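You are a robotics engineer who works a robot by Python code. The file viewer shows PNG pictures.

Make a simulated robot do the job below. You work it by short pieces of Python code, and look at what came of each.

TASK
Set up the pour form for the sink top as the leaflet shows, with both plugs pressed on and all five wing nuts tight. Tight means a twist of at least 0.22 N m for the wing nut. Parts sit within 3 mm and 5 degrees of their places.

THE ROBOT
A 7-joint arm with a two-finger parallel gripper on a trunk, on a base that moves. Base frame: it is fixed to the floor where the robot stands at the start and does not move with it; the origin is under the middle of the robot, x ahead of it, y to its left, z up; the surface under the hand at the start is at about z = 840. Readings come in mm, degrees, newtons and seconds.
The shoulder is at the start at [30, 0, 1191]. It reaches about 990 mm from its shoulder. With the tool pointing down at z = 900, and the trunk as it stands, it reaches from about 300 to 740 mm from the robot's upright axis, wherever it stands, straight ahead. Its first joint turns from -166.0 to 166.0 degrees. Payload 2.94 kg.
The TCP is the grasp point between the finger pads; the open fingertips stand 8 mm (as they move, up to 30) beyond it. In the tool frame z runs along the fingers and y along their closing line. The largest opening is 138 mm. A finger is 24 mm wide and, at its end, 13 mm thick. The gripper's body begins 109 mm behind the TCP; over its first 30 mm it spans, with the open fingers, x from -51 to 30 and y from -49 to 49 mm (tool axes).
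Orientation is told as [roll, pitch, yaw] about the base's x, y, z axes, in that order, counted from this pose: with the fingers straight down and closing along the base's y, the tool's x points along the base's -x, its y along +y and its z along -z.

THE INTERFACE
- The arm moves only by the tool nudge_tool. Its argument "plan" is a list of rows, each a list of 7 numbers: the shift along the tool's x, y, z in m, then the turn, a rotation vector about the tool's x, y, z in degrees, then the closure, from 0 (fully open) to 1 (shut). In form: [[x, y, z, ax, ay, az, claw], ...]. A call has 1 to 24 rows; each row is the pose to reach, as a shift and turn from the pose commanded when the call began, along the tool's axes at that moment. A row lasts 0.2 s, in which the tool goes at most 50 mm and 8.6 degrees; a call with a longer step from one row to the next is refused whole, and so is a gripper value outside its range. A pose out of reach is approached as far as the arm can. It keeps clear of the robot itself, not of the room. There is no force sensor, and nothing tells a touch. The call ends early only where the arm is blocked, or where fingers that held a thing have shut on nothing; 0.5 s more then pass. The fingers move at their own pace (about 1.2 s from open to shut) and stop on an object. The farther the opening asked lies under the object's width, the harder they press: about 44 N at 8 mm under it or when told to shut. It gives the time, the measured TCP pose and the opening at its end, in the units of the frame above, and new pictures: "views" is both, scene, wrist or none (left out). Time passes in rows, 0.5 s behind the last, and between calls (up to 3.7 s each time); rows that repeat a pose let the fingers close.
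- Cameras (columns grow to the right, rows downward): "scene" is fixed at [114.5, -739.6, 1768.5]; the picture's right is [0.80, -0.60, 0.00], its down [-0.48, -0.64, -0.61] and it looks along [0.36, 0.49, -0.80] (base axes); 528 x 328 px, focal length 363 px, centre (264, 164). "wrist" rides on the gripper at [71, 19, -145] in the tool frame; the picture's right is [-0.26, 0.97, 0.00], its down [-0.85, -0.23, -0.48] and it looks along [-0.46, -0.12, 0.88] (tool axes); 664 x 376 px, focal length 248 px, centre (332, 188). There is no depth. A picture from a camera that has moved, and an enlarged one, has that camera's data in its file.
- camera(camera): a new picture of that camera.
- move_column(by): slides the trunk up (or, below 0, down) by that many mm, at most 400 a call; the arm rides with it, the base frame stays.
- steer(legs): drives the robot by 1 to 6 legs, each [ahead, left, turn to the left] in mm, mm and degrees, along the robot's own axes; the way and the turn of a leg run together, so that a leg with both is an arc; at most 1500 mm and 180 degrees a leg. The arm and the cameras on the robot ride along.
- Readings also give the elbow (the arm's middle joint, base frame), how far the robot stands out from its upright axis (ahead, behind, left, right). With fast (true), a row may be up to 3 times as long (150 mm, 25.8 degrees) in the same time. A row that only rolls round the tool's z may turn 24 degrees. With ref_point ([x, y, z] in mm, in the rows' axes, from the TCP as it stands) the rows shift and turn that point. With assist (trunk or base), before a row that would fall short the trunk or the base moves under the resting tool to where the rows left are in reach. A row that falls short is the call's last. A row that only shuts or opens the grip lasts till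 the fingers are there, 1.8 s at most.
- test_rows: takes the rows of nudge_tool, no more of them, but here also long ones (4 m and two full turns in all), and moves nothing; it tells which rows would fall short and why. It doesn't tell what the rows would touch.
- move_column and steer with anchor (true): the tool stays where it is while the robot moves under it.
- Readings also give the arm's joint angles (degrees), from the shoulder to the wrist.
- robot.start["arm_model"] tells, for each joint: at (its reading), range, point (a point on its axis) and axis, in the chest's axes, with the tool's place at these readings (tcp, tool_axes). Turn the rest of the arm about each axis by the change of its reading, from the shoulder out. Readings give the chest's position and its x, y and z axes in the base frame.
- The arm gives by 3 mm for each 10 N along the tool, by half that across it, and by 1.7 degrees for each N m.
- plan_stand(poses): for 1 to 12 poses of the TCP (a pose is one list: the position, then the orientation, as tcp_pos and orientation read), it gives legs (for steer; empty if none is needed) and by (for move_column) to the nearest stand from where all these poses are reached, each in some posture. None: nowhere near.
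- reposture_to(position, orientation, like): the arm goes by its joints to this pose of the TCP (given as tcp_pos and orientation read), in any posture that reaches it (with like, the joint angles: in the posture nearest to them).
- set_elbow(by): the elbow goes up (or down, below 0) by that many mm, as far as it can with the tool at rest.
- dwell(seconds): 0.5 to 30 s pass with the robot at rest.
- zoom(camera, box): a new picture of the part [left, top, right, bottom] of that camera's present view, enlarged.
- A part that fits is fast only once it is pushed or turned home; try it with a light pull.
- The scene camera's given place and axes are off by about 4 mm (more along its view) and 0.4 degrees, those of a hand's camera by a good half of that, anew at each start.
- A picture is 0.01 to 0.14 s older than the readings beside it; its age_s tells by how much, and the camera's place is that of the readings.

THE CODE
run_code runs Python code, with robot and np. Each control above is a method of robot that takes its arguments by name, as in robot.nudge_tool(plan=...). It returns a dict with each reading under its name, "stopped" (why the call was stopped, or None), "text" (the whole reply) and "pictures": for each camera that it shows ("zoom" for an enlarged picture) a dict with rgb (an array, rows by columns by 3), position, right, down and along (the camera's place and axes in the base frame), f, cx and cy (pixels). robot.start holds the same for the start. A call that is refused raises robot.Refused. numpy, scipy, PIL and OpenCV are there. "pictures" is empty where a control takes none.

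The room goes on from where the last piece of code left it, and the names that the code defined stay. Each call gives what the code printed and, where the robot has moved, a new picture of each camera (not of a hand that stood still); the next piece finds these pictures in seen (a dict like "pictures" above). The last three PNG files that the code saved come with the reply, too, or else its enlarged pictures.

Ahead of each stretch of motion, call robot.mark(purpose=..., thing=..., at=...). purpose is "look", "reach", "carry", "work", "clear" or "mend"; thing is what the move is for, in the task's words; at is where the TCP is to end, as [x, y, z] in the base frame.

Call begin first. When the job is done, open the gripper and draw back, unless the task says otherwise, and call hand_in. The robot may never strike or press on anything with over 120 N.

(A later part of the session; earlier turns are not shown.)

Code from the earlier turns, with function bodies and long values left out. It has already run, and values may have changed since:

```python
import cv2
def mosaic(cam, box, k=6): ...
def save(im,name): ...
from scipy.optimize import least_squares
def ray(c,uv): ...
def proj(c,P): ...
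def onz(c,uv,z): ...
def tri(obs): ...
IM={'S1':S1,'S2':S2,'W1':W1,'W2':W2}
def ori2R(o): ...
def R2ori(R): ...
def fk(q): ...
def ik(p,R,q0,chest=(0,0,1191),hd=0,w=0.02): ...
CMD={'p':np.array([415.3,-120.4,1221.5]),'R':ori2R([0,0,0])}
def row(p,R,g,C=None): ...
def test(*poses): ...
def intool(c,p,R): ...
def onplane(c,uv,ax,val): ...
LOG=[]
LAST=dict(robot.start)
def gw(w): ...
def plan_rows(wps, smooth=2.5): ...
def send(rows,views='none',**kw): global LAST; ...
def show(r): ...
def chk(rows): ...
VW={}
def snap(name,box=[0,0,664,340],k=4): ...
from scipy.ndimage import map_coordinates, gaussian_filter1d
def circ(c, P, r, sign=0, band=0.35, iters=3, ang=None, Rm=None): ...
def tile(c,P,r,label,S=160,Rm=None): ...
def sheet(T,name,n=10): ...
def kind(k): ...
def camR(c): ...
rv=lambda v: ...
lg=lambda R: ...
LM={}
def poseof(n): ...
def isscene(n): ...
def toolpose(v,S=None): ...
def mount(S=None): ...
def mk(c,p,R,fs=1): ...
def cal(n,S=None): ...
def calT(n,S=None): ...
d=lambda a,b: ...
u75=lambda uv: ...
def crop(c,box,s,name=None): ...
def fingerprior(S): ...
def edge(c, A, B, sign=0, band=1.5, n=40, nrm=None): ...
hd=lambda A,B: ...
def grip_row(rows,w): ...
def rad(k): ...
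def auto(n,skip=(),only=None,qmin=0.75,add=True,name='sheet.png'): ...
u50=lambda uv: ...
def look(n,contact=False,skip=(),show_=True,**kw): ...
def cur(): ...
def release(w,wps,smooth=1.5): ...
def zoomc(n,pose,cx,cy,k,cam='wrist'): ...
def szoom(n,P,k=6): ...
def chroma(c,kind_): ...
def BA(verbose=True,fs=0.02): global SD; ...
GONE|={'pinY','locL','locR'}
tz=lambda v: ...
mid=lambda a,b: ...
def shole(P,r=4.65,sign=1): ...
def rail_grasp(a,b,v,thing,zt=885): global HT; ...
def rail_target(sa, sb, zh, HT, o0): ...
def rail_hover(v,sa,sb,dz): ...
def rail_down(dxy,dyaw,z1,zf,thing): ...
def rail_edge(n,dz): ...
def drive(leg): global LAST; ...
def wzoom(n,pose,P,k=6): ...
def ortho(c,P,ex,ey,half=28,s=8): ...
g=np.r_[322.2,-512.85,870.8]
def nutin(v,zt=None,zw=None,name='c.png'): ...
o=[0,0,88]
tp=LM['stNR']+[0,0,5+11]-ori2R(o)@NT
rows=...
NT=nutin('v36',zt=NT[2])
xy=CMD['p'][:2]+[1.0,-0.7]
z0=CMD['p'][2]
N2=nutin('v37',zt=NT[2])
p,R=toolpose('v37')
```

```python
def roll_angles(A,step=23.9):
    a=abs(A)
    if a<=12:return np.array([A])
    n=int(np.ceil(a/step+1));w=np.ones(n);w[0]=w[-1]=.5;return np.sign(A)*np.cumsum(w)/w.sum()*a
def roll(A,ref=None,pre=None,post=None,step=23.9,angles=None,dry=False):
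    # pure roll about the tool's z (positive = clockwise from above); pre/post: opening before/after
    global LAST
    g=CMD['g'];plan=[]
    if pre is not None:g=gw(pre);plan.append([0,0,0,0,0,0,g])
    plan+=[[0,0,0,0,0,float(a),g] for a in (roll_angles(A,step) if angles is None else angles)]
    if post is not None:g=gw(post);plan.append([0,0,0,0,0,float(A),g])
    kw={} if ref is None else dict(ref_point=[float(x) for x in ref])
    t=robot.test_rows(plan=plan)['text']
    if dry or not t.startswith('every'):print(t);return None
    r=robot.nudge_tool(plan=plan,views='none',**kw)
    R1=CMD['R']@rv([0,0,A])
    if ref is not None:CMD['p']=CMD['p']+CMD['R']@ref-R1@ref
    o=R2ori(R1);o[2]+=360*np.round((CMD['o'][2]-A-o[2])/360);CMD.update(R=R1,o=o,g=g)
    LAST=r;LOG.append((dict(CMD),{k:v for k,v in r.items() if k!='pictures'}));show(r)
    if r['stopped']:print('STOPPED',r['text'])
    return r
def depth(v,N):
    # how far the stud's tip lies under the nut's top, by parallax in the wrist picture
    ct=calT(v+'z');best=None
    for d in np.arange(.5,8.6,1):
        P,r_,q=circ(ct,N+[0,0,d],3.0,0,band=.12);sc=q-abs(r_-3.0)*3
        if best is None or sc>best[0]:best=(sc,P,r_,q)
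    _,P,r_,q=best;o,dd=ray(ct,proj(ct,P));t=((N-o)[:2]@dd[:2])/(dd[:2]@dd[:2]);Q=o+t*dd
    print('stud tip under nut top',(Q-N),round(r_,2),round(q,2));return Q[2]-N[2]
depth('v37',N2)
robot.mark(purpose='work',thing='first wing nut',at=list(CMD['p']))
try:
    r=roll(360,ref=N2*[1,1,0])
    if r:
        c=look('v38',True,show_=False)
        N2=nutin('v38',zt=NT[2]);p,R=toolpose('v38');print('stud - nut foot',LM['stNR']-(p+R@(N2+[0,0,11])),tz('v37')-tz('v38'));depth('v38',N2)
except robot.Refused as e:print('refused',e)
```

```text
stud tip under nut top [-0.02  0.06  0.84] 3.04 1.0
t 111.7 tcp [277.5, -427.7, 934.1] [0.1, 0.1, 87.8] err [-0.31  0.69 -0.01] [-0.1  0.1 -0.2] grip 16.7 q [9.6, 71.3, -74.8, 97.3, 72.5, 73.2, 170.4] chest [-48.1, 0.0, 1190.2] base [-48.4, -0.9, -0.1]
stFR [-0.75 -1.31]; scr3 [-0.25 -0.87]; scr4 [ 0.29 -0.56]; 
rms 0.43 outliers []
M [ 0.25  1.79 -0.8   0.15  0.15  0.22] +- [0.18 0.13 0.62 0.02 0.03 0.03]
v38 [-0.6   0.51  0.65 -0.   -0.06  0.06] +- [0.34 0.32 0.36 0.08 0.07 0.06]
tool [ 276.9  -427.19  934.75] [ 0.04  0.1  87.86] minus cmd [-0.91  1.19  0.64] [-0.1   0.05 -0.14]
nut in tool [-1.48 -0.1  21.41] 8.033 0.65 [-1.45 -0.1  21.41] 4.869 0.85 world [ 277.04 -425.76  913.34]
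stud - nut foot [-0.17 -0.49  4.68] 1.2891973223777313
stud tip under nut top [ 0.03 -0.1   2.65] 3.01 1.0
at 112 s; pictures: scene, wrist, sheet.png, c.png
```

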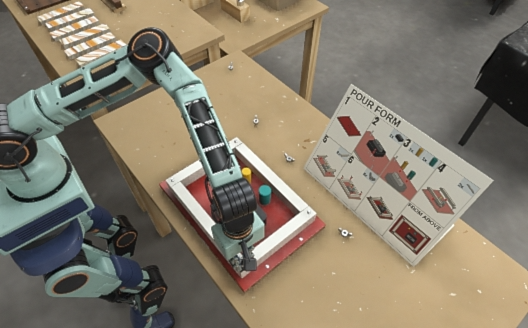

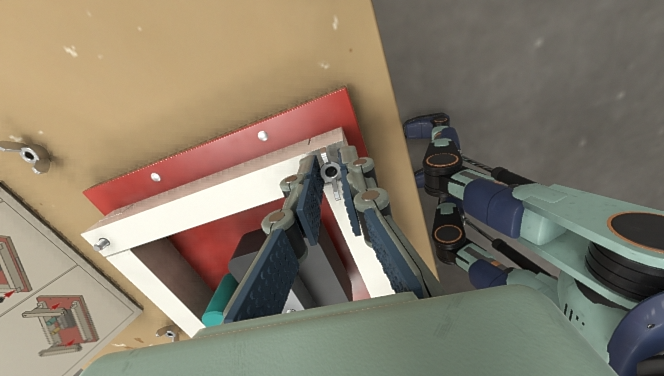

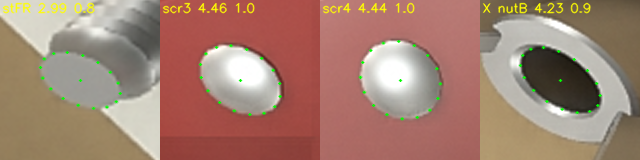

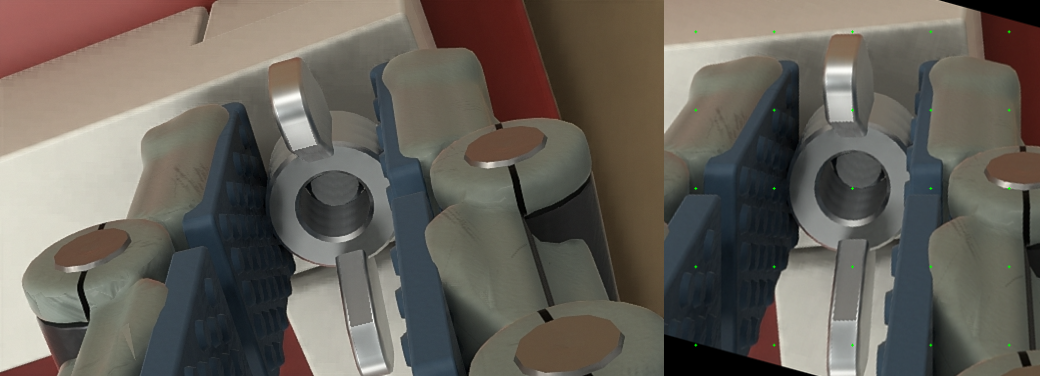

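```python
def rewind(A,p=None,wopen=52,wclose=5):
    # open, roll back by A (and move to p in the first row), close
    global LAST
    s=np.zeros(3) if p is None else CMD['R'].T@(np.array(p)-CMD['p'])/1000
    n=int(np.ceil((A-8)/23.9+.5));w=np.ones(n);w[-1]=.5;an=np.r_[8,8+np.cumsum(w)/w.sum()*(A-8)]
    plan=[[0,0,0,0,0,0,gw(wopen)]]+[[*s,0,0,-float(a),gw(wopen)] for a in an]+[[*s,0,0,-float(A),gw(wclose)]]
    t=robot.test_rows(plan=plan)['text']
    if not t.startswith('every'):print(t);return None
    r=robot.nudge_tool(plan=plan,views='none')
    CMD['p']=CMD['p']+CMD['R']@s*1000;R1=CMD['R']@rv([0,0,-A]);o=R2ori(R1);o[2]+=360*np.round((CMD['o'][2]+A-o[2])/360);CMD.update(R=R1,o=o,g=gw(wclose))
    LAST=r;LOG.append((dict(CMD),{k:v for k,v in r.items() if k!='pictures'}));show(r)
    if r['stopped']:print('STOPPED',r['text'])
    return r
pc=CMD['p']+CMD['R']@(N2*[1,1,0]);pc[2]=931.3
robot.mark(purpose='work',thing='first wing nut',at=list(pc))
r=rewind(360,pc)
if r:
    c=look('v39',True,show_=False);N3=nutin('v39',zw=913.37)
```

```text
t 117.0 tcp [278.5, -426.0, 931.5] [0.2, 0.2, 87.6] err [0.54 0.93 0.2 ] [-0.19  0.21 -0.4 ] grip 16.7 q [44.3, 41.4, -14.5, 97.6, 13.8, 42.7, -153.2] chest [-48.0, 0.0, 1190.1] base [-48.4, -0.9, -0.1]
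stFR [ 0.65 -0.33]; scr3 [ 1.01 -0.16]; scr4 [ 1.36 -0.11]; 
rms 0.43 outliers []
M [ 0.25  1.81 -0.77  0.15  0.15  0.22] +- [0.18 0.13 0.62 0.02 0.03 0.03]
v39 [-1.28  0.32  0.33 -0.03 -0.02 -0.03] +- [0.35 0.31 0.36 0.08 0.07 0.06]
tool [ 277.22 -425.68  931.83] [ 0.18  0.23 87.57] minus cmd [-0.74  1.25  0.53] [-0.22  0.19 -0.44]
nut in tool [-0.02 -0.04 18.46] 8.029 0.67 [ 0.02 -0.03 18.46] 4.869 0.82 world [ 277.2  -425.74  913.37]
at 117 s; pictures: scene, wrist, sheet.png, c.png
```

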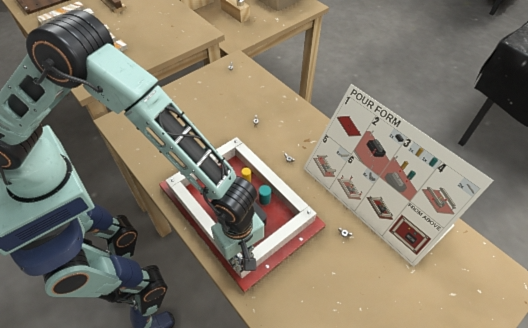

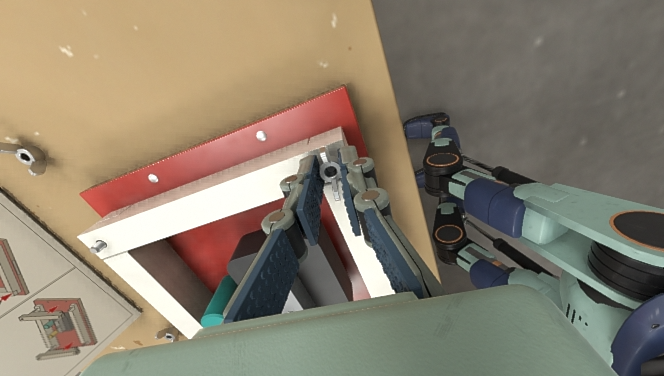

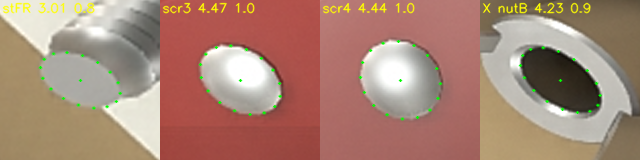

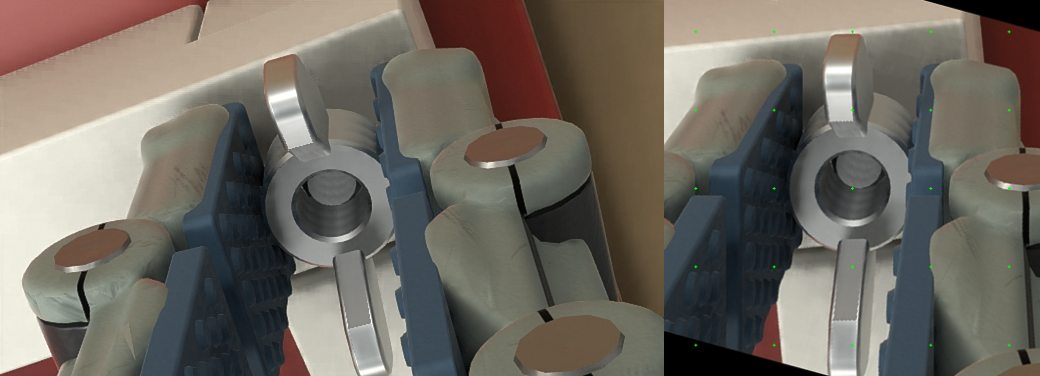

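```python
def yawerr(r): return lg(ori2R(r['orientation'])@CMD['R'].T)[2]
def fine(r): return r is not None and not r['stopped'] and 16<r['grip_width']<17.6 and abs(yawerr(r))<.8
robot.mark(purpose='work',thing='first wing nut',at=list(pc))
r=roll(360)
if fine(r):
    c=look('v40',True,show_=False);N4=nutin('v40',zt=N3[2]);print('advance',tz('v39')-tz('v40'))
    r=rewind(360)
    if fine(r):
        c=look('v41',True,show_=False);N5=nutin('v41',zw=913.37-1.25)
        r=roll(360)
        c=look('v42',True,show_=False);N6=nutin('v42',zt=N5[2]);print('advance',tz('v41')-tz('v42'))
```

```text
t 120.8 tcp [276.9, -427.1, 930.6] [0.0, 0.0, 87.6] err [-1.06 -0.17 -0.7 ] [ 0.   0.  -0.4] grip 16.7 q [9.4, 71.8, -74.9, 97.6, 73.3, 73.4, 170.2] chest [-49.7, 0.2, 1190.0] base [-48.4, -0.9, -0.1]
stFR [-0.78 -1.65]; scr3 [-0.53 -1.44]; scr4 [-0.23 -1.2 ]; 
rms 0.44 outliers []
M [ 0.22  1.8  -0.78  0.15  0.15  0.22] +- [0.18 0.13 0.62 0.02 0.03 0.03]
v40 [-0.11  1.12  0.71 -0.07  0.02  0.05] +- [0.34 0.31 0.36 0.08 0.07 0.06]
tool [ 276.79 -425.98  931.31] [ 0.02  0.07 87.65] minus cmd [-1.17  0.95  0.01] [-0.07  0.02 -0.35]
nut in tool [-0.02 -0.08 18.46] 8.015 0.65 [-0.   -0.06 18.46] 4.861 0.83 world [ 276.86 -425.99  912.84]
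advance 0.5161545565621282
t 126.1 tcp [276.9, -427.3, 930.9] [0.2, 0.1, 88.1] err [-1.06 -0.37 -0.4 ] [-0.09  0.2   0.1 ] grip 16.7 q [43.9, 41.6, -15.3, 97.6, 14.7, 42.8, -154.3] chest [-49.5, 0.2, 1190.2] base [-48.4, -0.9, -0.1]
stFR [-1.31 -0.79]; scr3 [-0.73 -0.66]; scr4 [-0.24 -0.93]; 
rms 0.44 outliers []
M [ 0.21  1.8  -0.8   0.15  0.15  0.22] +- [0.18 0.13 0.62 0.02 0.03 0.03]
v41 [-0.09  0.63  0.59 -0.   -0.07 -0.07] +- [0.33 0.3  0.36 0.08 0.07 0.06]
tool [ 276.81 -426.67  931.49] [ 0.13  0.1  88.03] minus cmd [-1.15  0.27  0.19] [-0.1   0.13  0.03]
nut in tool [-0.53 -0.16 19.37] 8.033 0.64 [-0.53 -0.13 19.37] 4.881 0.85 world [ 276.94 -426.18  912.12]
t 129.9 tcp [276.0, -427.7, 929.7] [-0.1, -0.1, 87.8] err [-1.96 -0.77 -1.6 ] [ 0.1 -0.1 -0.2] grip 16.7 q [9.4, 72.0, -75.0, 97.6, 73.5, 73.5, 170.0] chest [-49.6, -0.3, 1190.5] base [-48.4, -0.9, -0.1]
stFR [-1.29 -1.29]; scr3 [-1.09 -1.23]; scr4 [-0.93 -1.3 ]; 
rms 0.45 outliers []
M [ 0.19  1.79 -0.83  0.16  0.15  0.23] +- [0.18 0.13 0.62 0.02 0.03 0.03]
v42 [ 0.54  1.12  0.51 -0.05  0.01 -0.01] +- [0.33 0.3  0.35 0.08 0.07 0.06]
tool [ 276.54 -426.58  930.21] [-0.09 -0.05 87.79] minus cmd [-1.42  0.35 -1.09] [ 0.04 -0.09 -0.21]
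nut in tool [-0.54 -0.17 19.37] 8.016 0.62 [-0.54 -0.14 19.37] 4.876 0.85 world [ 276.77 -426.04  910.84]
advance 1.2696063061969198
at 130 s; pictures: scene, wrist, sheet.png, c.png
```

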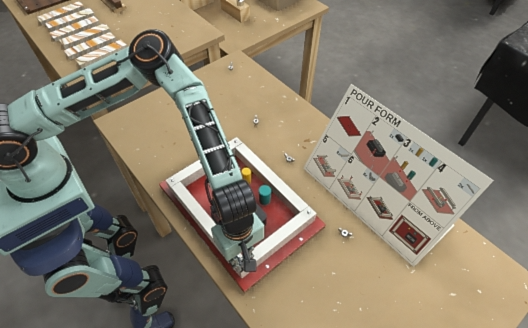

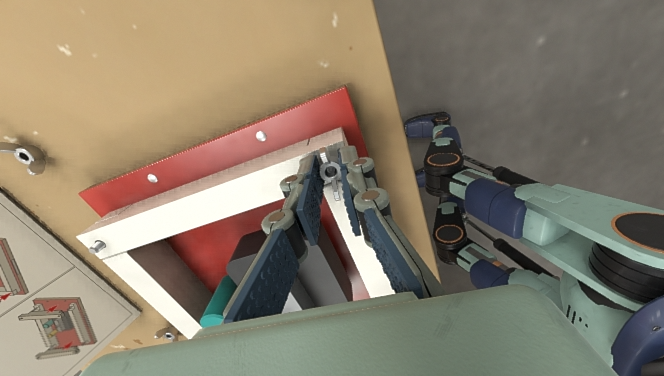

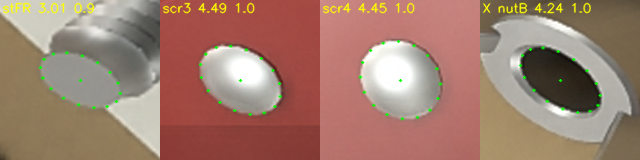

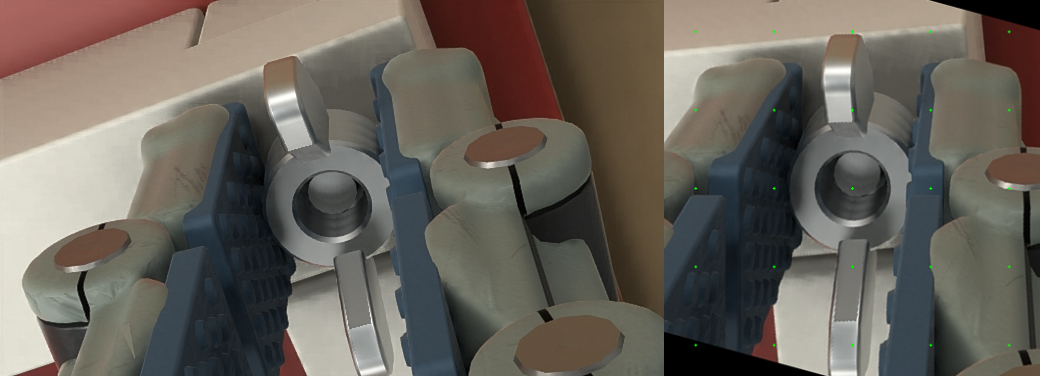

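```python
def nutc(v,zt):
    ct=calT(v+'z');best=None
    for d in[(0,0),(1,0),(-1,0),(2,0),(-2,0)]:
        P,r_,q=circ(ct,[*d,zt],8.02,-1,band=.1);sc=q-abs(r_-8.02)*2
        if best is None or sc>best[0]:best=(sc,P,r_,q)
    P2,r2,q2=circ(ct,best[1],4.85,1,band=.08);return (best[1]+P2)/2
def depth(v,N,d0):
    ct=calT(v+'z');th=np.radians(np.linspace(75,285,71));D=np.c_[np.cos(th),np.sin(th),0*th];best=None
    G=cv2.GaussianBlur(ct['gray'],(0,0),.7)
    for d in np.arange(d0-1.3,d0+1.3,.02):
        for y in np.arange(-.3,.31,.03):
            C=N+[0,y,d];sm=lambda rr:map_coordinates(G,proj(ct,C+rr*D).T[::-1],order=1);sc=np.mean(np.sqrt(np.abs(sm(2.88)-sm(3.12))))
            if best is None or sc>best[0]:best=(sc,d,y)
    return best
T=[]
for v,zt,d0 in(('v37',21.41,7.6),('v38',21.41,6.4),('v39',18.46,6.4),('v40',18.46,5.4),('v41',19.37,5.4),('v42',19.37,4.2)):
    N=nutc(v,zt);sc,d,y=depth(v,N,d0);print(v,N,round(sc,2),round(d,2),round(y,2),'tool z',tz(v).round(2),'nut top by tool',(tz(v)-zt).round(2))
    T.append(tile(calT(v+'z'),N+[0,y,d],3.0,v,S=300))
sheet(T,'d.png');print(LM['stNR'])
```

```text
v37 [-1.57 -0.08 21.41] 4.31 7.4 -0.3 tool z 935.99 nut top by tool 914.58
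v38 [-1.52 -0.1  21.41] 5.1 6.84 -0.0 tool z 934.69 nut top by tool 913.28
v39 [-0.07 -0.06 18.46] 6.13 6.84 -0.03 tool z 931.79 nut top by tool 913.33
v40 [-0.05 -0.09 18.46] 5.3 5.6 -0.0 tool z 931.28 nut top by tool 912.82
v41 [-0.55 -0.16 19.37] 5.4 5.56 -0.0 tool z 931.48 nut top by tool 912.11
v42 [-0.54 -0.16 19.37] 4.4 4.54 -0.0 tool z 930.21 nut top by tool 910.84
[ 276.84 -426.28  906.99]
at 130 s; pictures: d.png
```

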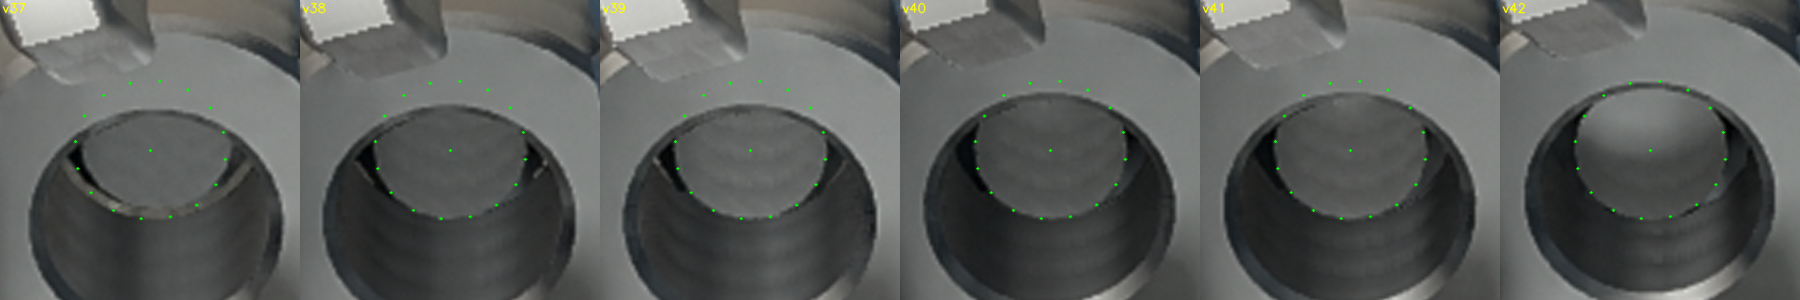

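```python
def wingang(v,N):
    # angle of the wings against the tool's x, from the two side edges of the far wing's upper rim
    ct=calT(v+'z');G=cv2.GaussianBlur(ct['gray'],(0,0),.8);best=None
    rr=np.r_[np.linspace(7.5,12.5,12),np.linspace(13.5,17,8)];hh=np.interp(rr,[6.5,13.2,17],[0,10,11])
    for a in np.arange(-35,35,.25):
        Rz=rv([0,0,a]);sc=0
        for s in(1,-1):
            sm=lambda y:map_coordinates(G,proj(ct,N+np.c_[-rr,np.full_like(rr,y),-hh]@Rz.T).T[::-1],order=1,mode='nearest')
            sc+=np.mean(np.sqrt(np.abs(sm(s*1.35)-sm(s*1.85))))
        if best is None or sc>best[0]:best=(sc,a)
    return best[1],round(best[0],1)
print([wingang(v,nutc(v,z)) for v,z in(('v35',21.4),('v38',21.4),('v40',18.5),('v42',19.4))])
robot.mark(purpose='work',thing='first wing nut',at=list(pc))
r=rewind(360)
if fine(r):r=roll(360)
if fine(r):
    c=look('v43',True,show_=False);N=nutin('v43',zw=910.05);print(depth('v43',nutc('v43',N[2]),3.1),wingang('v43',N))
    r=rewind(360)
if fine(r):
    r=roll(260)
    c=look('v44',True,show_=False);N=nutin('v44',zw=909.15);print(depth('v44',nutc('v44',N[2]),2.2),wingang('v44',N))
```

```text
[(np.float64(-1.0), np.float32(11.4)), (np.float64(-0.75), np.float32(12.9)), (np.float64(-1.25), np.float32(13.4)), (np.float64(-1.25), np.float32(13.7))]
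t 135.2 tcp [276.7, -425.8, 931.9] [0.1, 0.1, 87.9] err [-1.26  1.13  0.6 ] [-0.1  0.1 -0.1] grip 16.7 q [43.4, 41.5, -16.0, 97.6, 15.3, 43.0, -154.8] chest [-49.6, 0.2, 1190.0] base [-48.4, -0.9, -0.1]
t 139.0 tcp [276.9, -427.0, 930.8] [-0.1, 0.0, 87.9] err [-1.06 -0.07 -0.5 ] [-0.  -0.1 -0.1] grip 16.7 q [9.5, 71.9, -75.0, 97.5, 73.4, 73.5, 170.0] chest [-49.6, 0.2, 1189.9] base [-48.4, -0.9, -0.1]
stFR [-0.24 -0.32]; scr3 [-0.05 -0.28]; scr4 [ 0.08 -0.38]; 
rms 0.45 outliers []
M [ 0.19  1.8  -0.83  0.16  0.15  0.23] +- [0.18 0.13 0.62 0.02 0.03 0.03]
v43 [-0.11  0.41  0.2   0.01 -0.   -0.05] +- [0.33 0.29 0.35 0.08 0.07 0.06]
tool [ 276.79 -426.59  931.  ] [-0.1  -0.01 87.85] minus cmd [-1.17  0.35 -0.3 ] [ 0.01 -0.1  -0.15]
nut in tool [-0.39 -0.06 20.95] 7.995 0.62 [-0.55 -0.06 20.95] 4.789 0.83 world [ 276.91 -426.2   910.05]
(np.float32(5.716407), np.float64(3.280000000000001), np.float64(-2.7755575615628914e-16)) (np.float64(-1.5), np.float32(13.9))
t 144.3 tcp [276.5, -426.5, 932.3] [0.3, 0.2, 87.7] err [-1.46  0.43  1.  ] [-0.19  0.31 -0.3 ] grip 16.7 q [42.5, 41.7, -17.0, 97.6, 16.2, 43.1, -155.0] chest [-49.4, 0.3, 1191.4] base [-48.4, -0.9, -0.1]
t 147.1 tcp [276.7, -426.1, 930.9] [0.2, 0.1, -172.2] err [-1.26  0.83 -0.4 ] [-0.18 -0.13 -0.2 ] grip 16.7 q [12.5, 63.7, -66.0, 97.7, 64.6, 65.0, 73.3] chest [-49.3, 0.3, 1191.9] base [-48.4, -0.9, -0.1]
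stC [ 0.67 -0.37]; scr4 [0.6  0.11]; 
rms 0.44 outliers []
M [ 0.17  1.79 -0.84  0.15  0.15  0.23] +- [0.17 0.12 0.62 0.02 0.03 0.02]
v44 [-0.6  -0.12  0.33  0.03  0.    0.03] +- [0.25 0.29 0.31 0.08 0.08 0.07]
tool [ 276.1  -426.22  931.23] [   0.17    0.1  -172.17] minus cmd [-1.86  0.71 -0.07] [-0.15 -0.12 -0.17]
nut in tool [ 0.68 -0.01 22.08] 8.008 0.56 [ 0.44 -0.07 22.08] 4.8 0.78 world [ 276.82 -426.17  909.15]
(np.float32(6.165033), np.float64(2.4800000000000013), np.float64(-2.7755575615628914e-16)) (np.float64(-2.0), np.float32(13.4))
at 147 s; pictures: scene, wrist, sheet.png, c.png
```

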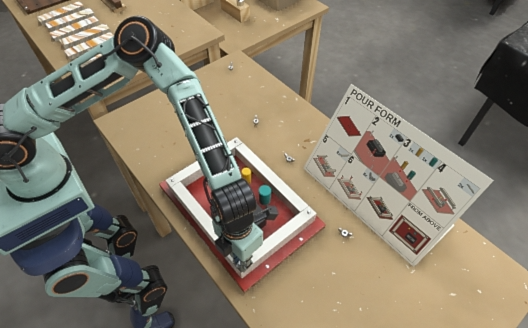

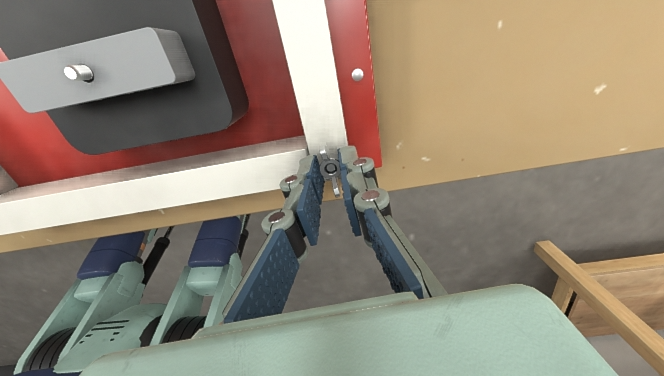

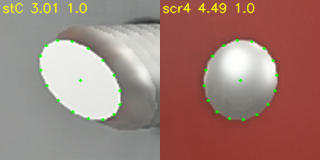

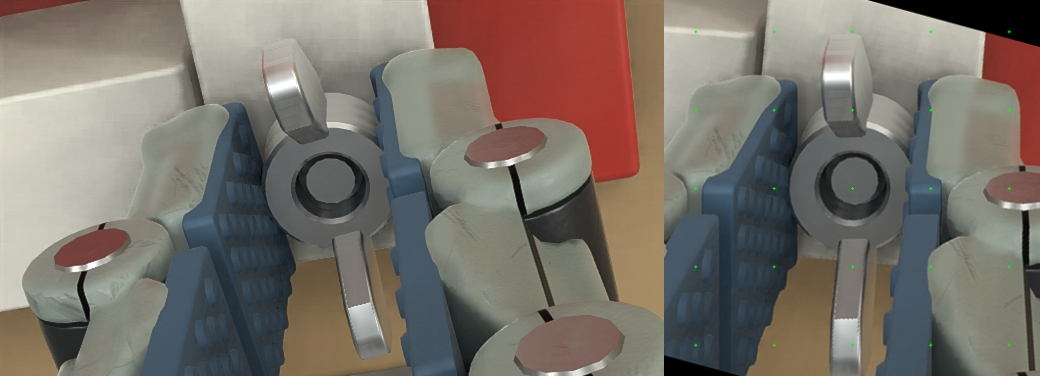

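```python
QN=[100]
def quick(zt,d0=None):
    QN[0]+=1;v='q%d'%QN[0];z=dict(robot.zoom(camera='wrist',box=[331-664/12,169-376/12,331+664/12,169+376/12])['pictures']['zoom']);IM[v+'z']=z
    N=nutc(v,zt);a=wingang(v,N);d=depth(v,N,d0) if d0 else None
    print('  ',v,'nut',N,'wing',float(a[0]),float(a[1]),'yaw err',round(yawerr(LAST),2),'depth',None if d is None else np.round(d,2));save(z,'c.png');return float(a[0])
robot.mark(purpose='work',thing='first wing nut',at=list(pc))
tot=260
for A in(56,22,22,22):
    r=roll(A)
    if r is None:break
    tot+=A;a=quick(22.0,2.0);print('total',tot)
    if a<-4 or not fine(r):break
print(LAST['text'])
```

```text
t 148.6 tcp [276.9, -425.6, 930.7] [0.0, 0.1, 131.9] err [-1.06  1.33 -0.6 ] [-0.07 -0.07 -0.1 ] grip 16.7 q [10.2, 68.8, -71.8, 97.8, 70.3, 70.2, 127.0] chest [-49.2, 0.2, 1191.6] base [-48.4, -0.9, -0.1]
   q101 nut [ 0.62 -0.06 22.  ] wing -2.25 12.699999809265137 yaw err -0.1 depth [5.62 2.3  0.03]
total 316
t 149.4 tcp [277.1, -425.6, 930.6] [0.1, 0.0, 110.0] err [-0.86  1.33 -0.7 ] [-0.03  0.09 -0.  ] grip 16.7 q [9.5, 70.7, -73.8, 97.8, 72.1, 72.1, 148.4] chest [-49.1, -0.0, 1191.3] base [-48.4, -0.9, -0.1]
   q102 nut [ 0.49 -0.05 22.  ] wing -1.5 11.800000190734863 yaw err -0.0 depth [ 5.64  2.5  -0.03]
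total 338
t 150.2 tcp [276.6, -426.0, 930.6] [0.1, -0.2, 87.8] err [-1.36  0.93 -0.7 ] [ 0.2   0.09 -0.2 ] grip 16.7 q [9.2, 72.6, -75.7, 97.5, 73.8, 74.3, 169.9] chest [-49.0, 0.2, 1191.2] base [-48.4, -0.9, -0.1]
   q103 nut [ 0.56  0.01 22.  ] wing -1.75 14.100000381469727 yaw err -0.2 depth [ 7.5   2.28 -0.06]
total 360
would fall short: row 1, 2 (row 1: joint 7 at its end (1 is at the shoulder); short by 2.0 mm and 6.0 degrees; another posture of the arm reaches the last pose; with assist the robot looks for a place from which the rows are in reach)
t: 150.2
tcp_pos: [276.6, -426.0, 930.6]
orientation: [0.1, -0.2, 87.8]
grip_width: 16.7
joint angles: [9.2, 72.6, -75.7, 97.5, 73.8, 74.3, 169.9]
elbow: [316.1, -87.0, 1288.6]
joints allow a turn about the tool's z of: [0.0, -360.0]
trunk travel left (down, up): [-410.0, 43.0]
robot x, y, heading: [-48.4, -0.9, -0.1]
stands out: [432.0, 283.0, 283.0, 523.0]
chest position: [-49.0, 0.2, 1191.2]
chest axes: [[1.0, 0.0001, -0.0004], [-0.0001, 1.0, 0.0001], [0.0004, -0.0001, 1.0]]
at 150 s; pictures: scene, wrist, c.png
```

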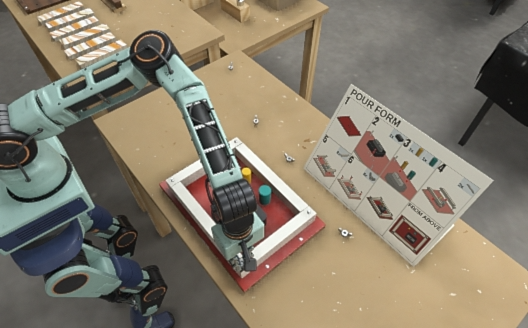

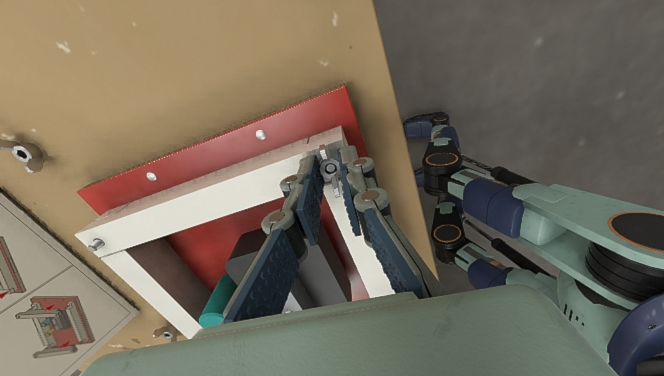

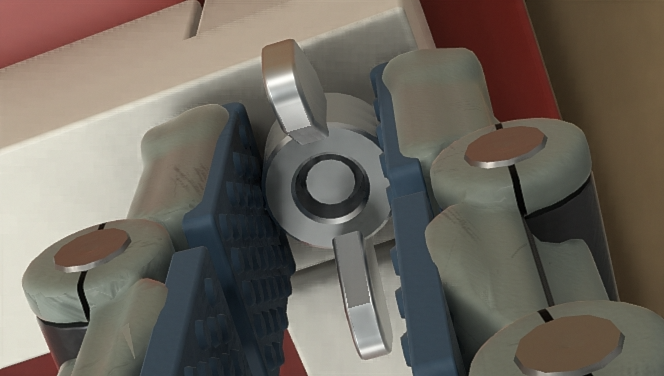

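```python
pc=CMD['p']+[0,0,-0.6]
robot.mark(purpose='work',thing='first wing nut',at=list(pc))
r=rewind(180,pc);a0=quick(21.8,2.0);tot=0
for A in(22,22,22,22,22,22):
    r=roll(A)
    if r is None:break
    tot+=A;a=quick(21.8,2.0);print('total',tot)
    if a<a0-2.5 or not fine(r):break
```

```text
t 154.3 tcp [278.4, -426.1, 931.7] [0.2, -0.3, -92.0] err [0.44 0.83 1.  ] [-0.31 -0.19  0.  ] grip 16.7 q [17.4, 55.9, -55.6, 97.9, 54.4, 57.1, -1.7] chest [-49.2, 0.3, 1191.3] base [-48.4, -0.9, -0.1]
   q104 nut [ 0.85  0.12 21.8 ] wing -2.5 11.699999809265137 yaw err 0.0 depth [ 6.6   2.04 -0.  ]
t 155.1 tcp [278.4, -426.2, 931.6] [0.0, 0.2, -114.1] err [0.44 0.73 0.9 ] [ 0.18 -0.08 -0.1 ] grip 16.7 q [15.7, 58.6, -59.3, 97.5, 58.0, 60.1, 18.5] chest [-49.2, 0.2, 1191.6] base [-48.4, -0.9, -0.1]
   q105 nut [ 0.71  0.14 21.8 ] wing -1.0 13.0 yaw err -0.1 depth [ 6.43  2.28 -0.09]
total 22
t 155.8 tcp [278.5, -426.0, 931.5] [0.0, 0.1, -136.0] err [0.54 0.93 0.8 ] [ 0.07 -0.07  0.  ] grip 16.1 q [14.4, 60.4, -61.8, 97.6, 60.5, 61.8, 39.2] chest [-49.3, 0.2, 1191.6] base [-48.4, -0.9, -0.1]
   q106 nut [-2.3  -0.13 21.8 ] wing -22.5 5.400000095367432 yaw err 0.0 depth [3.21 2.28 0.27]
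total 44
at 156 s; pictures: scene, wrist, c.png
```

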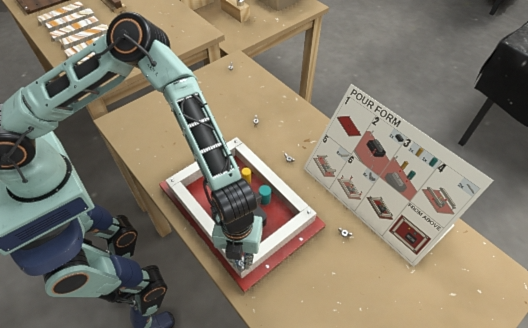

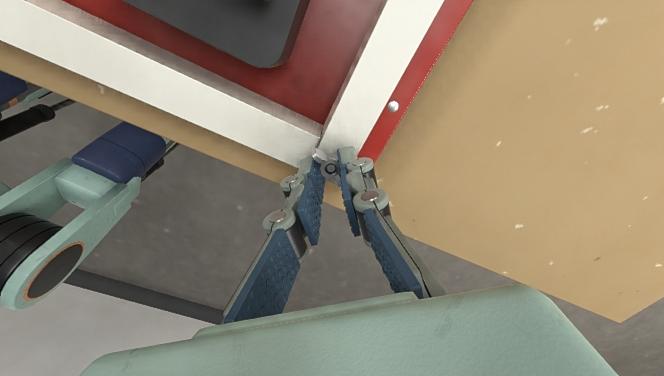

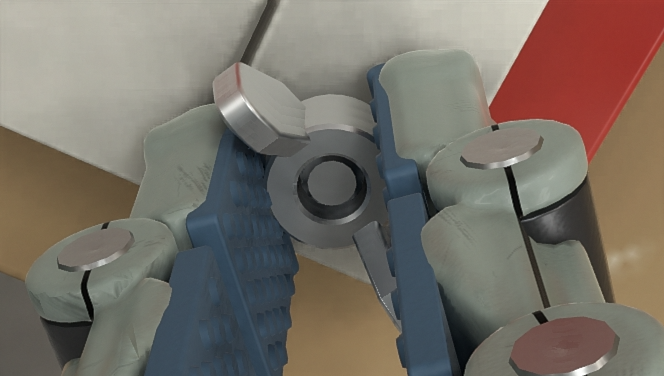

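```python
def railyaw(stud):
    # tool yaw from the straight outer and inner top edges of the frame in the wrist picture
    c=mosaic('wrist',[0,0,664,330],2);IM['tmp']=c;ct=calT('tmp');p=np.array(LAST['tcp_pos']);R=CMD['R']
    return c
def relrot(cA,cB,zt):
    # turn about tool z between two wrist pictures at nearly the same pose (dense alignment on the rail plane)
    out=[]
    for c in(cA,cB):
        IM['tmp']=c;ct=calT('tmp');g=np.arange(-150,150,.25);X,Y=np.meshgrid(g,g);uv=proj(ct,np.stack([X,Y,np.full_like(X,zt)],-1)).astype(np.float32)
        im=cv2.remap(ct['gray'],uv[...,0],uv[...,1],cv2.INTER_LINEAR);out.append(im)
    return out
c=look('v45',True,show_=False);N=nutin('v45',zw=908.9);print(wingang('v45',N))
robot.mark(purpose='work',thing='first wing nut',at=list(pc))
r=roll(6.5)
c=look('v46',True,show_=False);N=nutin('v46',zw=908.9);print(wingang('v46',N))
```

```text
scr4 [1.7  0.43]; 
rms 0.45 outliers []
M [ 0.13  1.77 -0.86  0.15  0.15  0.22] +- [0.17 0.12 0.62 0.02 0.03 0.02]
v45 [-1.59 -0.35  0.27  0.01 -0.04 -0.  ] +- [0.32 0.34 0.52 0.08 0.08 0.08]
tool [ 276.91 -426.35  931.77] [   0.02    0.13 -136.  ] minus cmd [-1.05  0.59  1.07] [ 0.08 -0.11 -0.  ]
nut in tool [ 0.06  0.04 22.87] 8.034 0.5 [-0.15  0.07 22.87] 4.748 0.75 world [ 277.02 -426.3   908.9 ]
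(np.float64(-19.25), np.float32(6.6))
t 156.3 tcp [278.6, -425.9, 931.4] [0.1, 0.1, -142.5] err [0.64 1.03 0.7 ] [-0.02 -0.14 -0.  ] grip 16.1 q [13.7, 61.4, -63.2, 97.6, 61.8, 62.9, 45.0] chest [-49.4, 0.5, 1191.1] base [-48.4, -0.9, -0.1]
scr4 [1.74 0.44]; 
rms 0.45 outliers []
M [ 0.08  1.75 -0.89  0.15  0.15  0.23] +- [0.17 0.12 0.61 0.02 0.03 0.02]
v46 [-1.47 -0.17  0.37  0.    0.01 -0.01] +- [0.31 0.33 0.52 0.08 0.08 0.08]
tool [ 277.13 -426.07  931.77] [   0.09    0.09 -142.51] minus cmd [-0.83  0.86  1.07] [-0.02 -0.13 -0.01]
nut in tool [-0.33  0.07 22.87] 8.006 0.65 [-0.4  -0.04 22.87] 4.85 0.72 world [ 276.96 -426.33  908.9 ]
(np.float64(-22.25), np.float32(5.6))
at 156 s; pictures: scene, wrist, sheet.png, c.png
```

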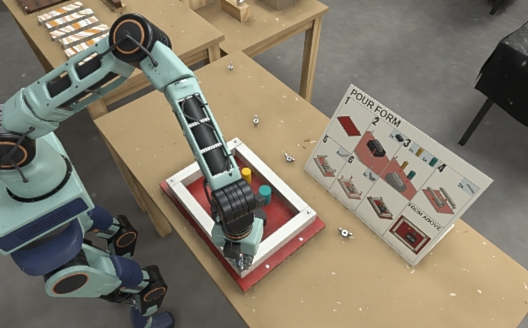

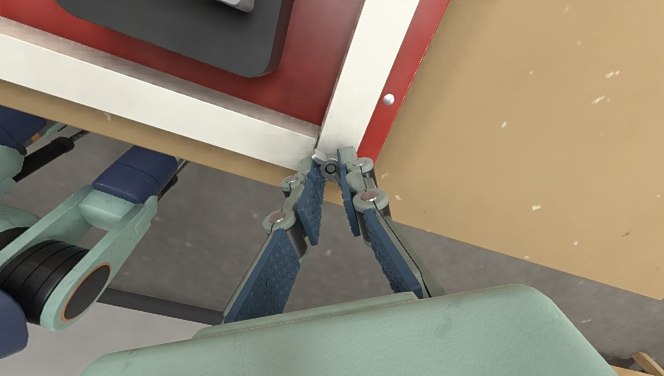

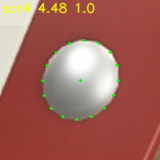

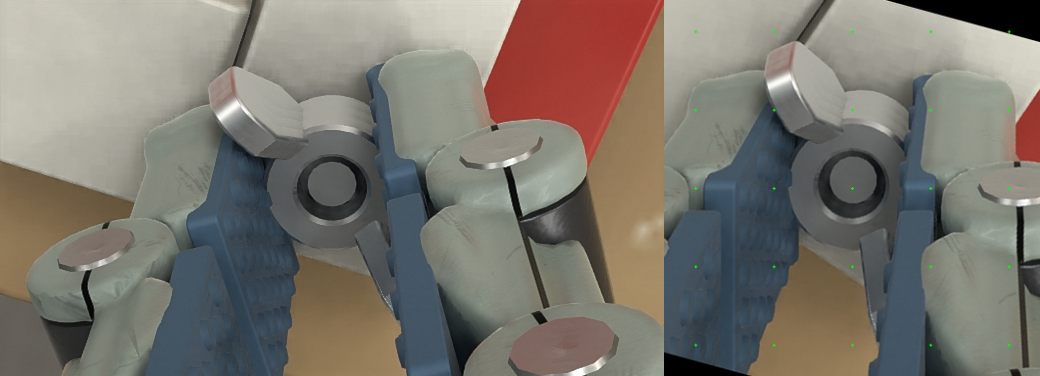

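```python
BH=3.15;ex_=np.array([np.cos(np.radians(BH)),np.sin(np.radians(BH)),0]);ey_=np.array([-ex_[1],ex_[0],0])
def frame_edges(n,stud,rng=(35,110),verbose=True):
    c=cal(n);S=LM[stud].copy();S[2]-=9.3;sx=1 if stud[2]=='N' else -1;sy=1 if stud[3]=='R' else -1;out={};H,W=c['gray'].shape
    for nm,d,m in(('short-out',sx*ex_,-sy*ey_),('short-in',sx*ex_,sy*ey_),('long-out',sy*ey_,-sx*ex_),('long-in',sy*ey_,sx*ex_)):
        t=np.arange(20,190,2.);P=S+14.8*m+t[:,None]*d;rr=np.linspace(-1.6,1.6,81)
        uv=proj(c,P[:,None,:]+rr[None,:,None]*m);ok=(uv[...,0].min(1)>3)&(uv[...,1].min(1)>3)&(uv[...,0].max(1)<W-3)&(uv[...,1].max(1)<H-3)
        prof=map_coordinates(c['gray'],[uv[...,1],uv[...,0]],order=1,mode='nearest');g=-gaussian_filter1d(prof,3,axis=1,order=1,mode='nearest');o=rr[g.argmax(1)]
        ok&=(prof[:,:8].mean(1)>140)&(g.max(1)>1.5)
        if ok.sum()<12:continue
        s=least_squares(lambda x:x[0]+x[1]*t[ok]/100-o[ok],[np.median(o[ok]),0],loss='cauchy',f_scale=.05);inl=np.abs(s.fun)<.1
        if inl.sum()<12:continue
        out[nm]=(round(float(np.degrees(s.x[1]/100)*np.cross(d,m)[2]),2),int(inl.sum()),round(float(s.x[0]),2))
    return out
for v in('v34','v37','v38','v39','v40','v41','v42','v43','v44','v45','v46'):
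    e=lg(toolpose(v)[1]@VW[v]['cR'].T)[2];print(v,'BA yaw err',round(e,2),frame_edges(v,'stNR'))
T=[]
for v,a in(('q104',0),('q105',22),('v45',44),('v46',50.5)):
    ct=calT(v+'z');N=circ(ct,[0.2,0,22.4],4.85,1,band=.15)[0];Rz=rv([0,0,22-a]);T.append(ortho(ct,N-[0,0,10],Rz@[0,1,0],Rz@[1,0,0],half=24,s=9))
sheet(T,'d.png')
```

```text
v34 BA yaw err -0.18 {'short-out': (-0.07, 85, 0.44), 'short-in': (-0.07, 85, -0.28), 'long-in': (-0.09, 13, 0.01)}
v37 BA yaw err -0.3 {'short-out': (-0.01, 84, 0.56), 'short-in': (-0.0, 70, -0.37), 'long-in': (-0.01, 74, 0.1)}
v38 BA yaw err -0.14 {'short-out': (-0.11, 85, 0.24), 'short-in': (-0.1, 70, -0.06), 'long-in': (-0.11, 70, 0.13)}
v39 BA yaw err -0.43 {'short-out': (-0.11, 85, 0.23), 'short-in': (-0.1, 71, -0.09), 'long-in': (-0.1, 70, 0.26)}
v40 BA yaw err -0.35 {'short-out': (-0.13, 85, 0.21), 'short-in': (-0.15, 71, 0.07), 'long-in': (-0.08, 70, 0.05)}
v41 BA yaw err 0.03 {'short-out': (0.0, 85, 0.65), 'short-in': (-0.0, 71, -0.39), 'long-in': (0.02, 70, -0.02)}
v42 BA yaw err -0.21 {'short-out': (-0.05, 85, 0.5), 'short-in': (-0.04, 71, -0.29), 'long-in': (-0.03, 67, -0.16)}
v43 BA yaw err -0.15 {'short-out': (-0.06, 85, 0.43), 'short-in': (-0.05, 71, -0.25), 'long-in': (-0.05, 70, 0.06)}
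v44 BA yaw err -0.17 {'short-out': (-0.08, 41, 0.36), 'short-in': (-0.1, 44, -0.04), 'long-out': (-0.13, 72, -0.05), 'long-in': (-0.11, 85, 0.14)}
v45 BA yaw err -0.0 {'short-out': (-0.17, 51, 0.3), 'short-in': (-0.13, 44, -0.12), 'long-out': (-0.12, 81, -0.09), 'long-in': (-0.12, 84, 0.23)}
v46 BA yaw err -0.01 {'short-out': (-0.13, 47, 0.2), 'short-in': (-0.11, 38, 0.02), 'long-out': (-0.11, 82, -0.14), 'long-in': (-0.11, 85, 0.28)}
at 156 s; pictures: d.png
```

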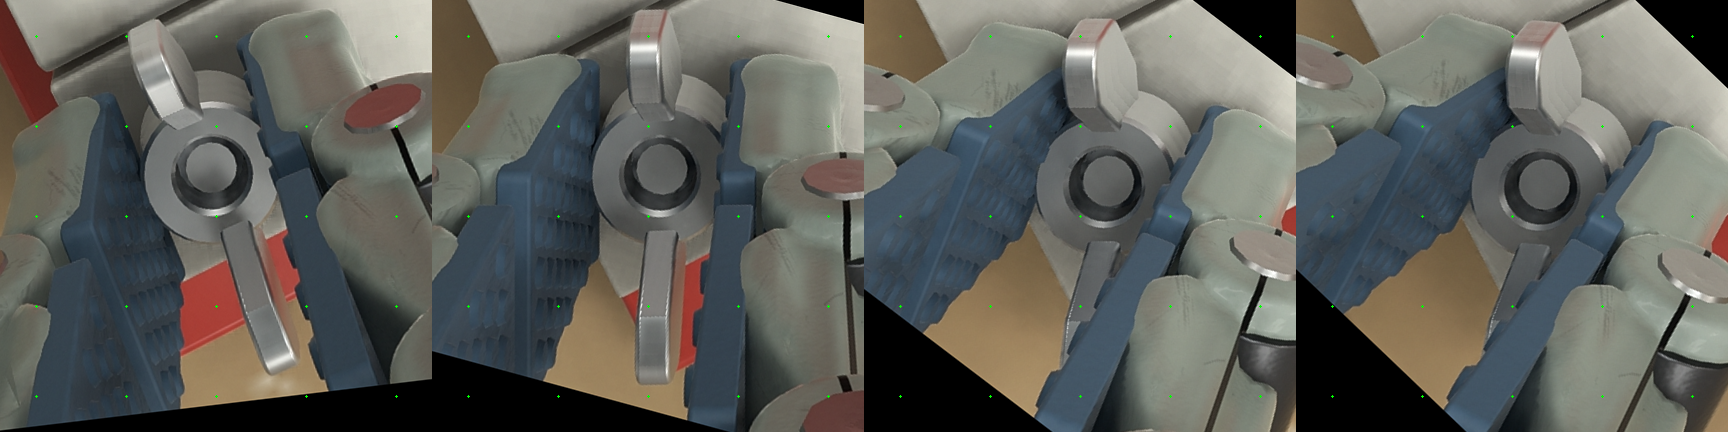

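```python
VN=[46]
def vyaw(stud):
    # hand's true yaw minus the commanded yaw, from the frame's edges
    VN[0]+=1;n='y%d'%VN[0];V=snap(n);V['contact']=True;IM[n]=V
    e=frame_edges(n,stud);del VW[n];w=np.array([v[1]**2 for v in e.values()]);a=np.array([v[0] for v in e.values()])
    y=yawerr(LAST)-(a@w)/w.sum() if len(w) else np.nan;print('   vision yaw err',round(y,2),'reading',round(yawerr(LAST),2),e);del IM[n];return y
robot.mark(purpose='work',thing='first wing nut',at=list(pc))
r=roll(6);vyaw('stNR');quick(22.6)
```

```text
t 156.9 tcp [278.6, -425.9, 931.4] [0.1, 0.1, -148.1] err [0.64 1.03 0.7 ] [-0.03 -0.14  0.4 ] grip 16.1 q [13.5, 61.8, -63.7, 97.6, 62.4, 63.3, 50.3] chest [-49.5, 0.4, 1191.1] base [-48.4, -0.9, -0.1]
   vision yaw err 0.54 reading 0.4 {'short-out': (-0.13, 46, 0.08), 'short-in': (-0.16, 21, 0.59)}
   q107 nut [-0.24  0.04 22.6 ] wing -22.25 5.800000190734863 yaw err 0.4 depth None
at 157 s; pictures: scene, wrist, c.png
```

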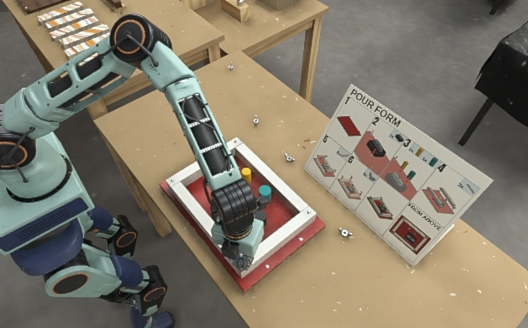

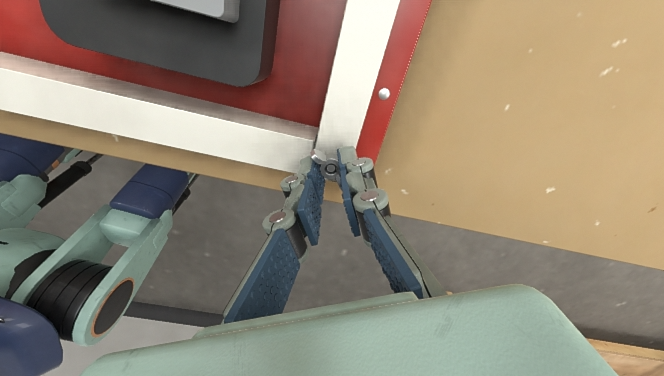

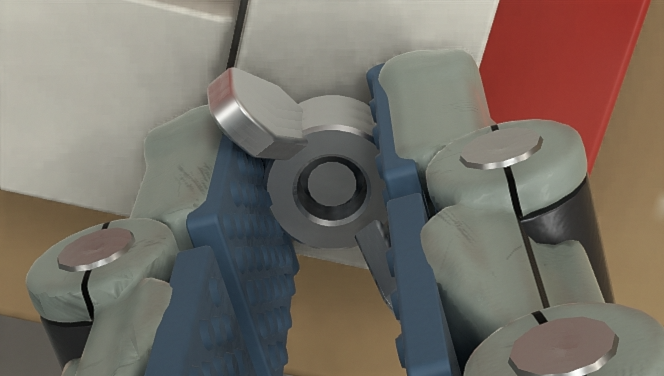

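```python
print(CMD['o'])
CMD['o'][2]=(CMD['o'][2]+180)%360-180
robot.mark(purpose='clear',thing='first wing nut',at=list(CMD['p']+[0,0,40]))
r=send(release(40,[dict(dp=[0,0,40],v=35)]))
g=np.r_[LM['nutC'][:2],871]
rows=plan_rows([dict(p=[320,-398,982],o=[0,0,-140]),dict(p=g+[-45,-28,95],o=[0,0,-88]),dict(p=g+[0,0,55],o=[0,0,-81.7]),dict(p=g+[0,0,26],v=24)],smooth=2)
print(chk(np.vstack([rows,np.r_[g,0,0,-81.7,.5]])))
robot.mark(purpose='reach',thing='second wing nut',at=list(g))
r=send(rows)
for v in('v38','v39','v40','v41','v42','v43','v44','v45','v46'):VW[v]['w']=.3
c=look('v47',show_=False)
c=wzoom('v47z','v47',LM['nutC'],6);P,r_,q=circ(c,LM['nutC'],8.0,-1,band=.12);print(P,r_,q,circ(c,LM['nutC'],4.8,1,band=.1))
s=szoom('GnutNR',LM['stNR']);save(np.hstack([c['rgb'],cv2.resize(s['rgb'],(605,376))]),'c.png')
```

```text
[   0.     0.  -148.5]
t 158.5 tcp [276.3, -427.0, 970.2] [0.1, 0.1, -148.5] err [-1.66 -0.07 -0.5 ] [-0.03 -0.14 -0.  ] grip 39.8 q [12.3, 58.4, -66.5, 97.1, 58.8, 66.3, 52.6] chest [-49.3, 0.3, 1191.1] base [-48.4, -0.9, -0.1]
(14, 'every row is in reach')
t 161.5 tcp [607.8, -211.9, 898.6] [0.0, 0.0, -81.7] err [-0.6 -2.9  1.6] [ 0.  0. -0.] grip 39.8 q [-1.9, 74.0, -50.6, 54.8, 52.2, 70.1, 41.5] chest [-48.3, 0.4, 1191.4] base [-48.4, -0.9, -0.1]
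nutC [-0.42 -0.33]; 
rms 0.41 outliers []
M [ 0.24  1.79 -0.83  0.15  0.15  0.22] +- [0.18 0.13 0.62 0.02 0.03 0.03]
v47 [ 0.24  0.38 -0.17 -0.04 -0.01 -0.  ] +- [0.3  0.31 0.46 0.08 0.08 0.08]
tool [ 608.04 -211.52  898.43] [  0.01  -0.04 -81.7 ] minus cmd [-0.36 -2.52  1.43] [-0.04 -0.01 -0.  ]
[ 608.17 -208.58  849.78] 8.304766693544503 0.6527777777777778 (array([ 608.28, -208.69,  849.78]), np.float64(4.54368750947364), 0.9583333333333334)
at 162 s; pictures: scene, wrist, sheet.png, c.png
```

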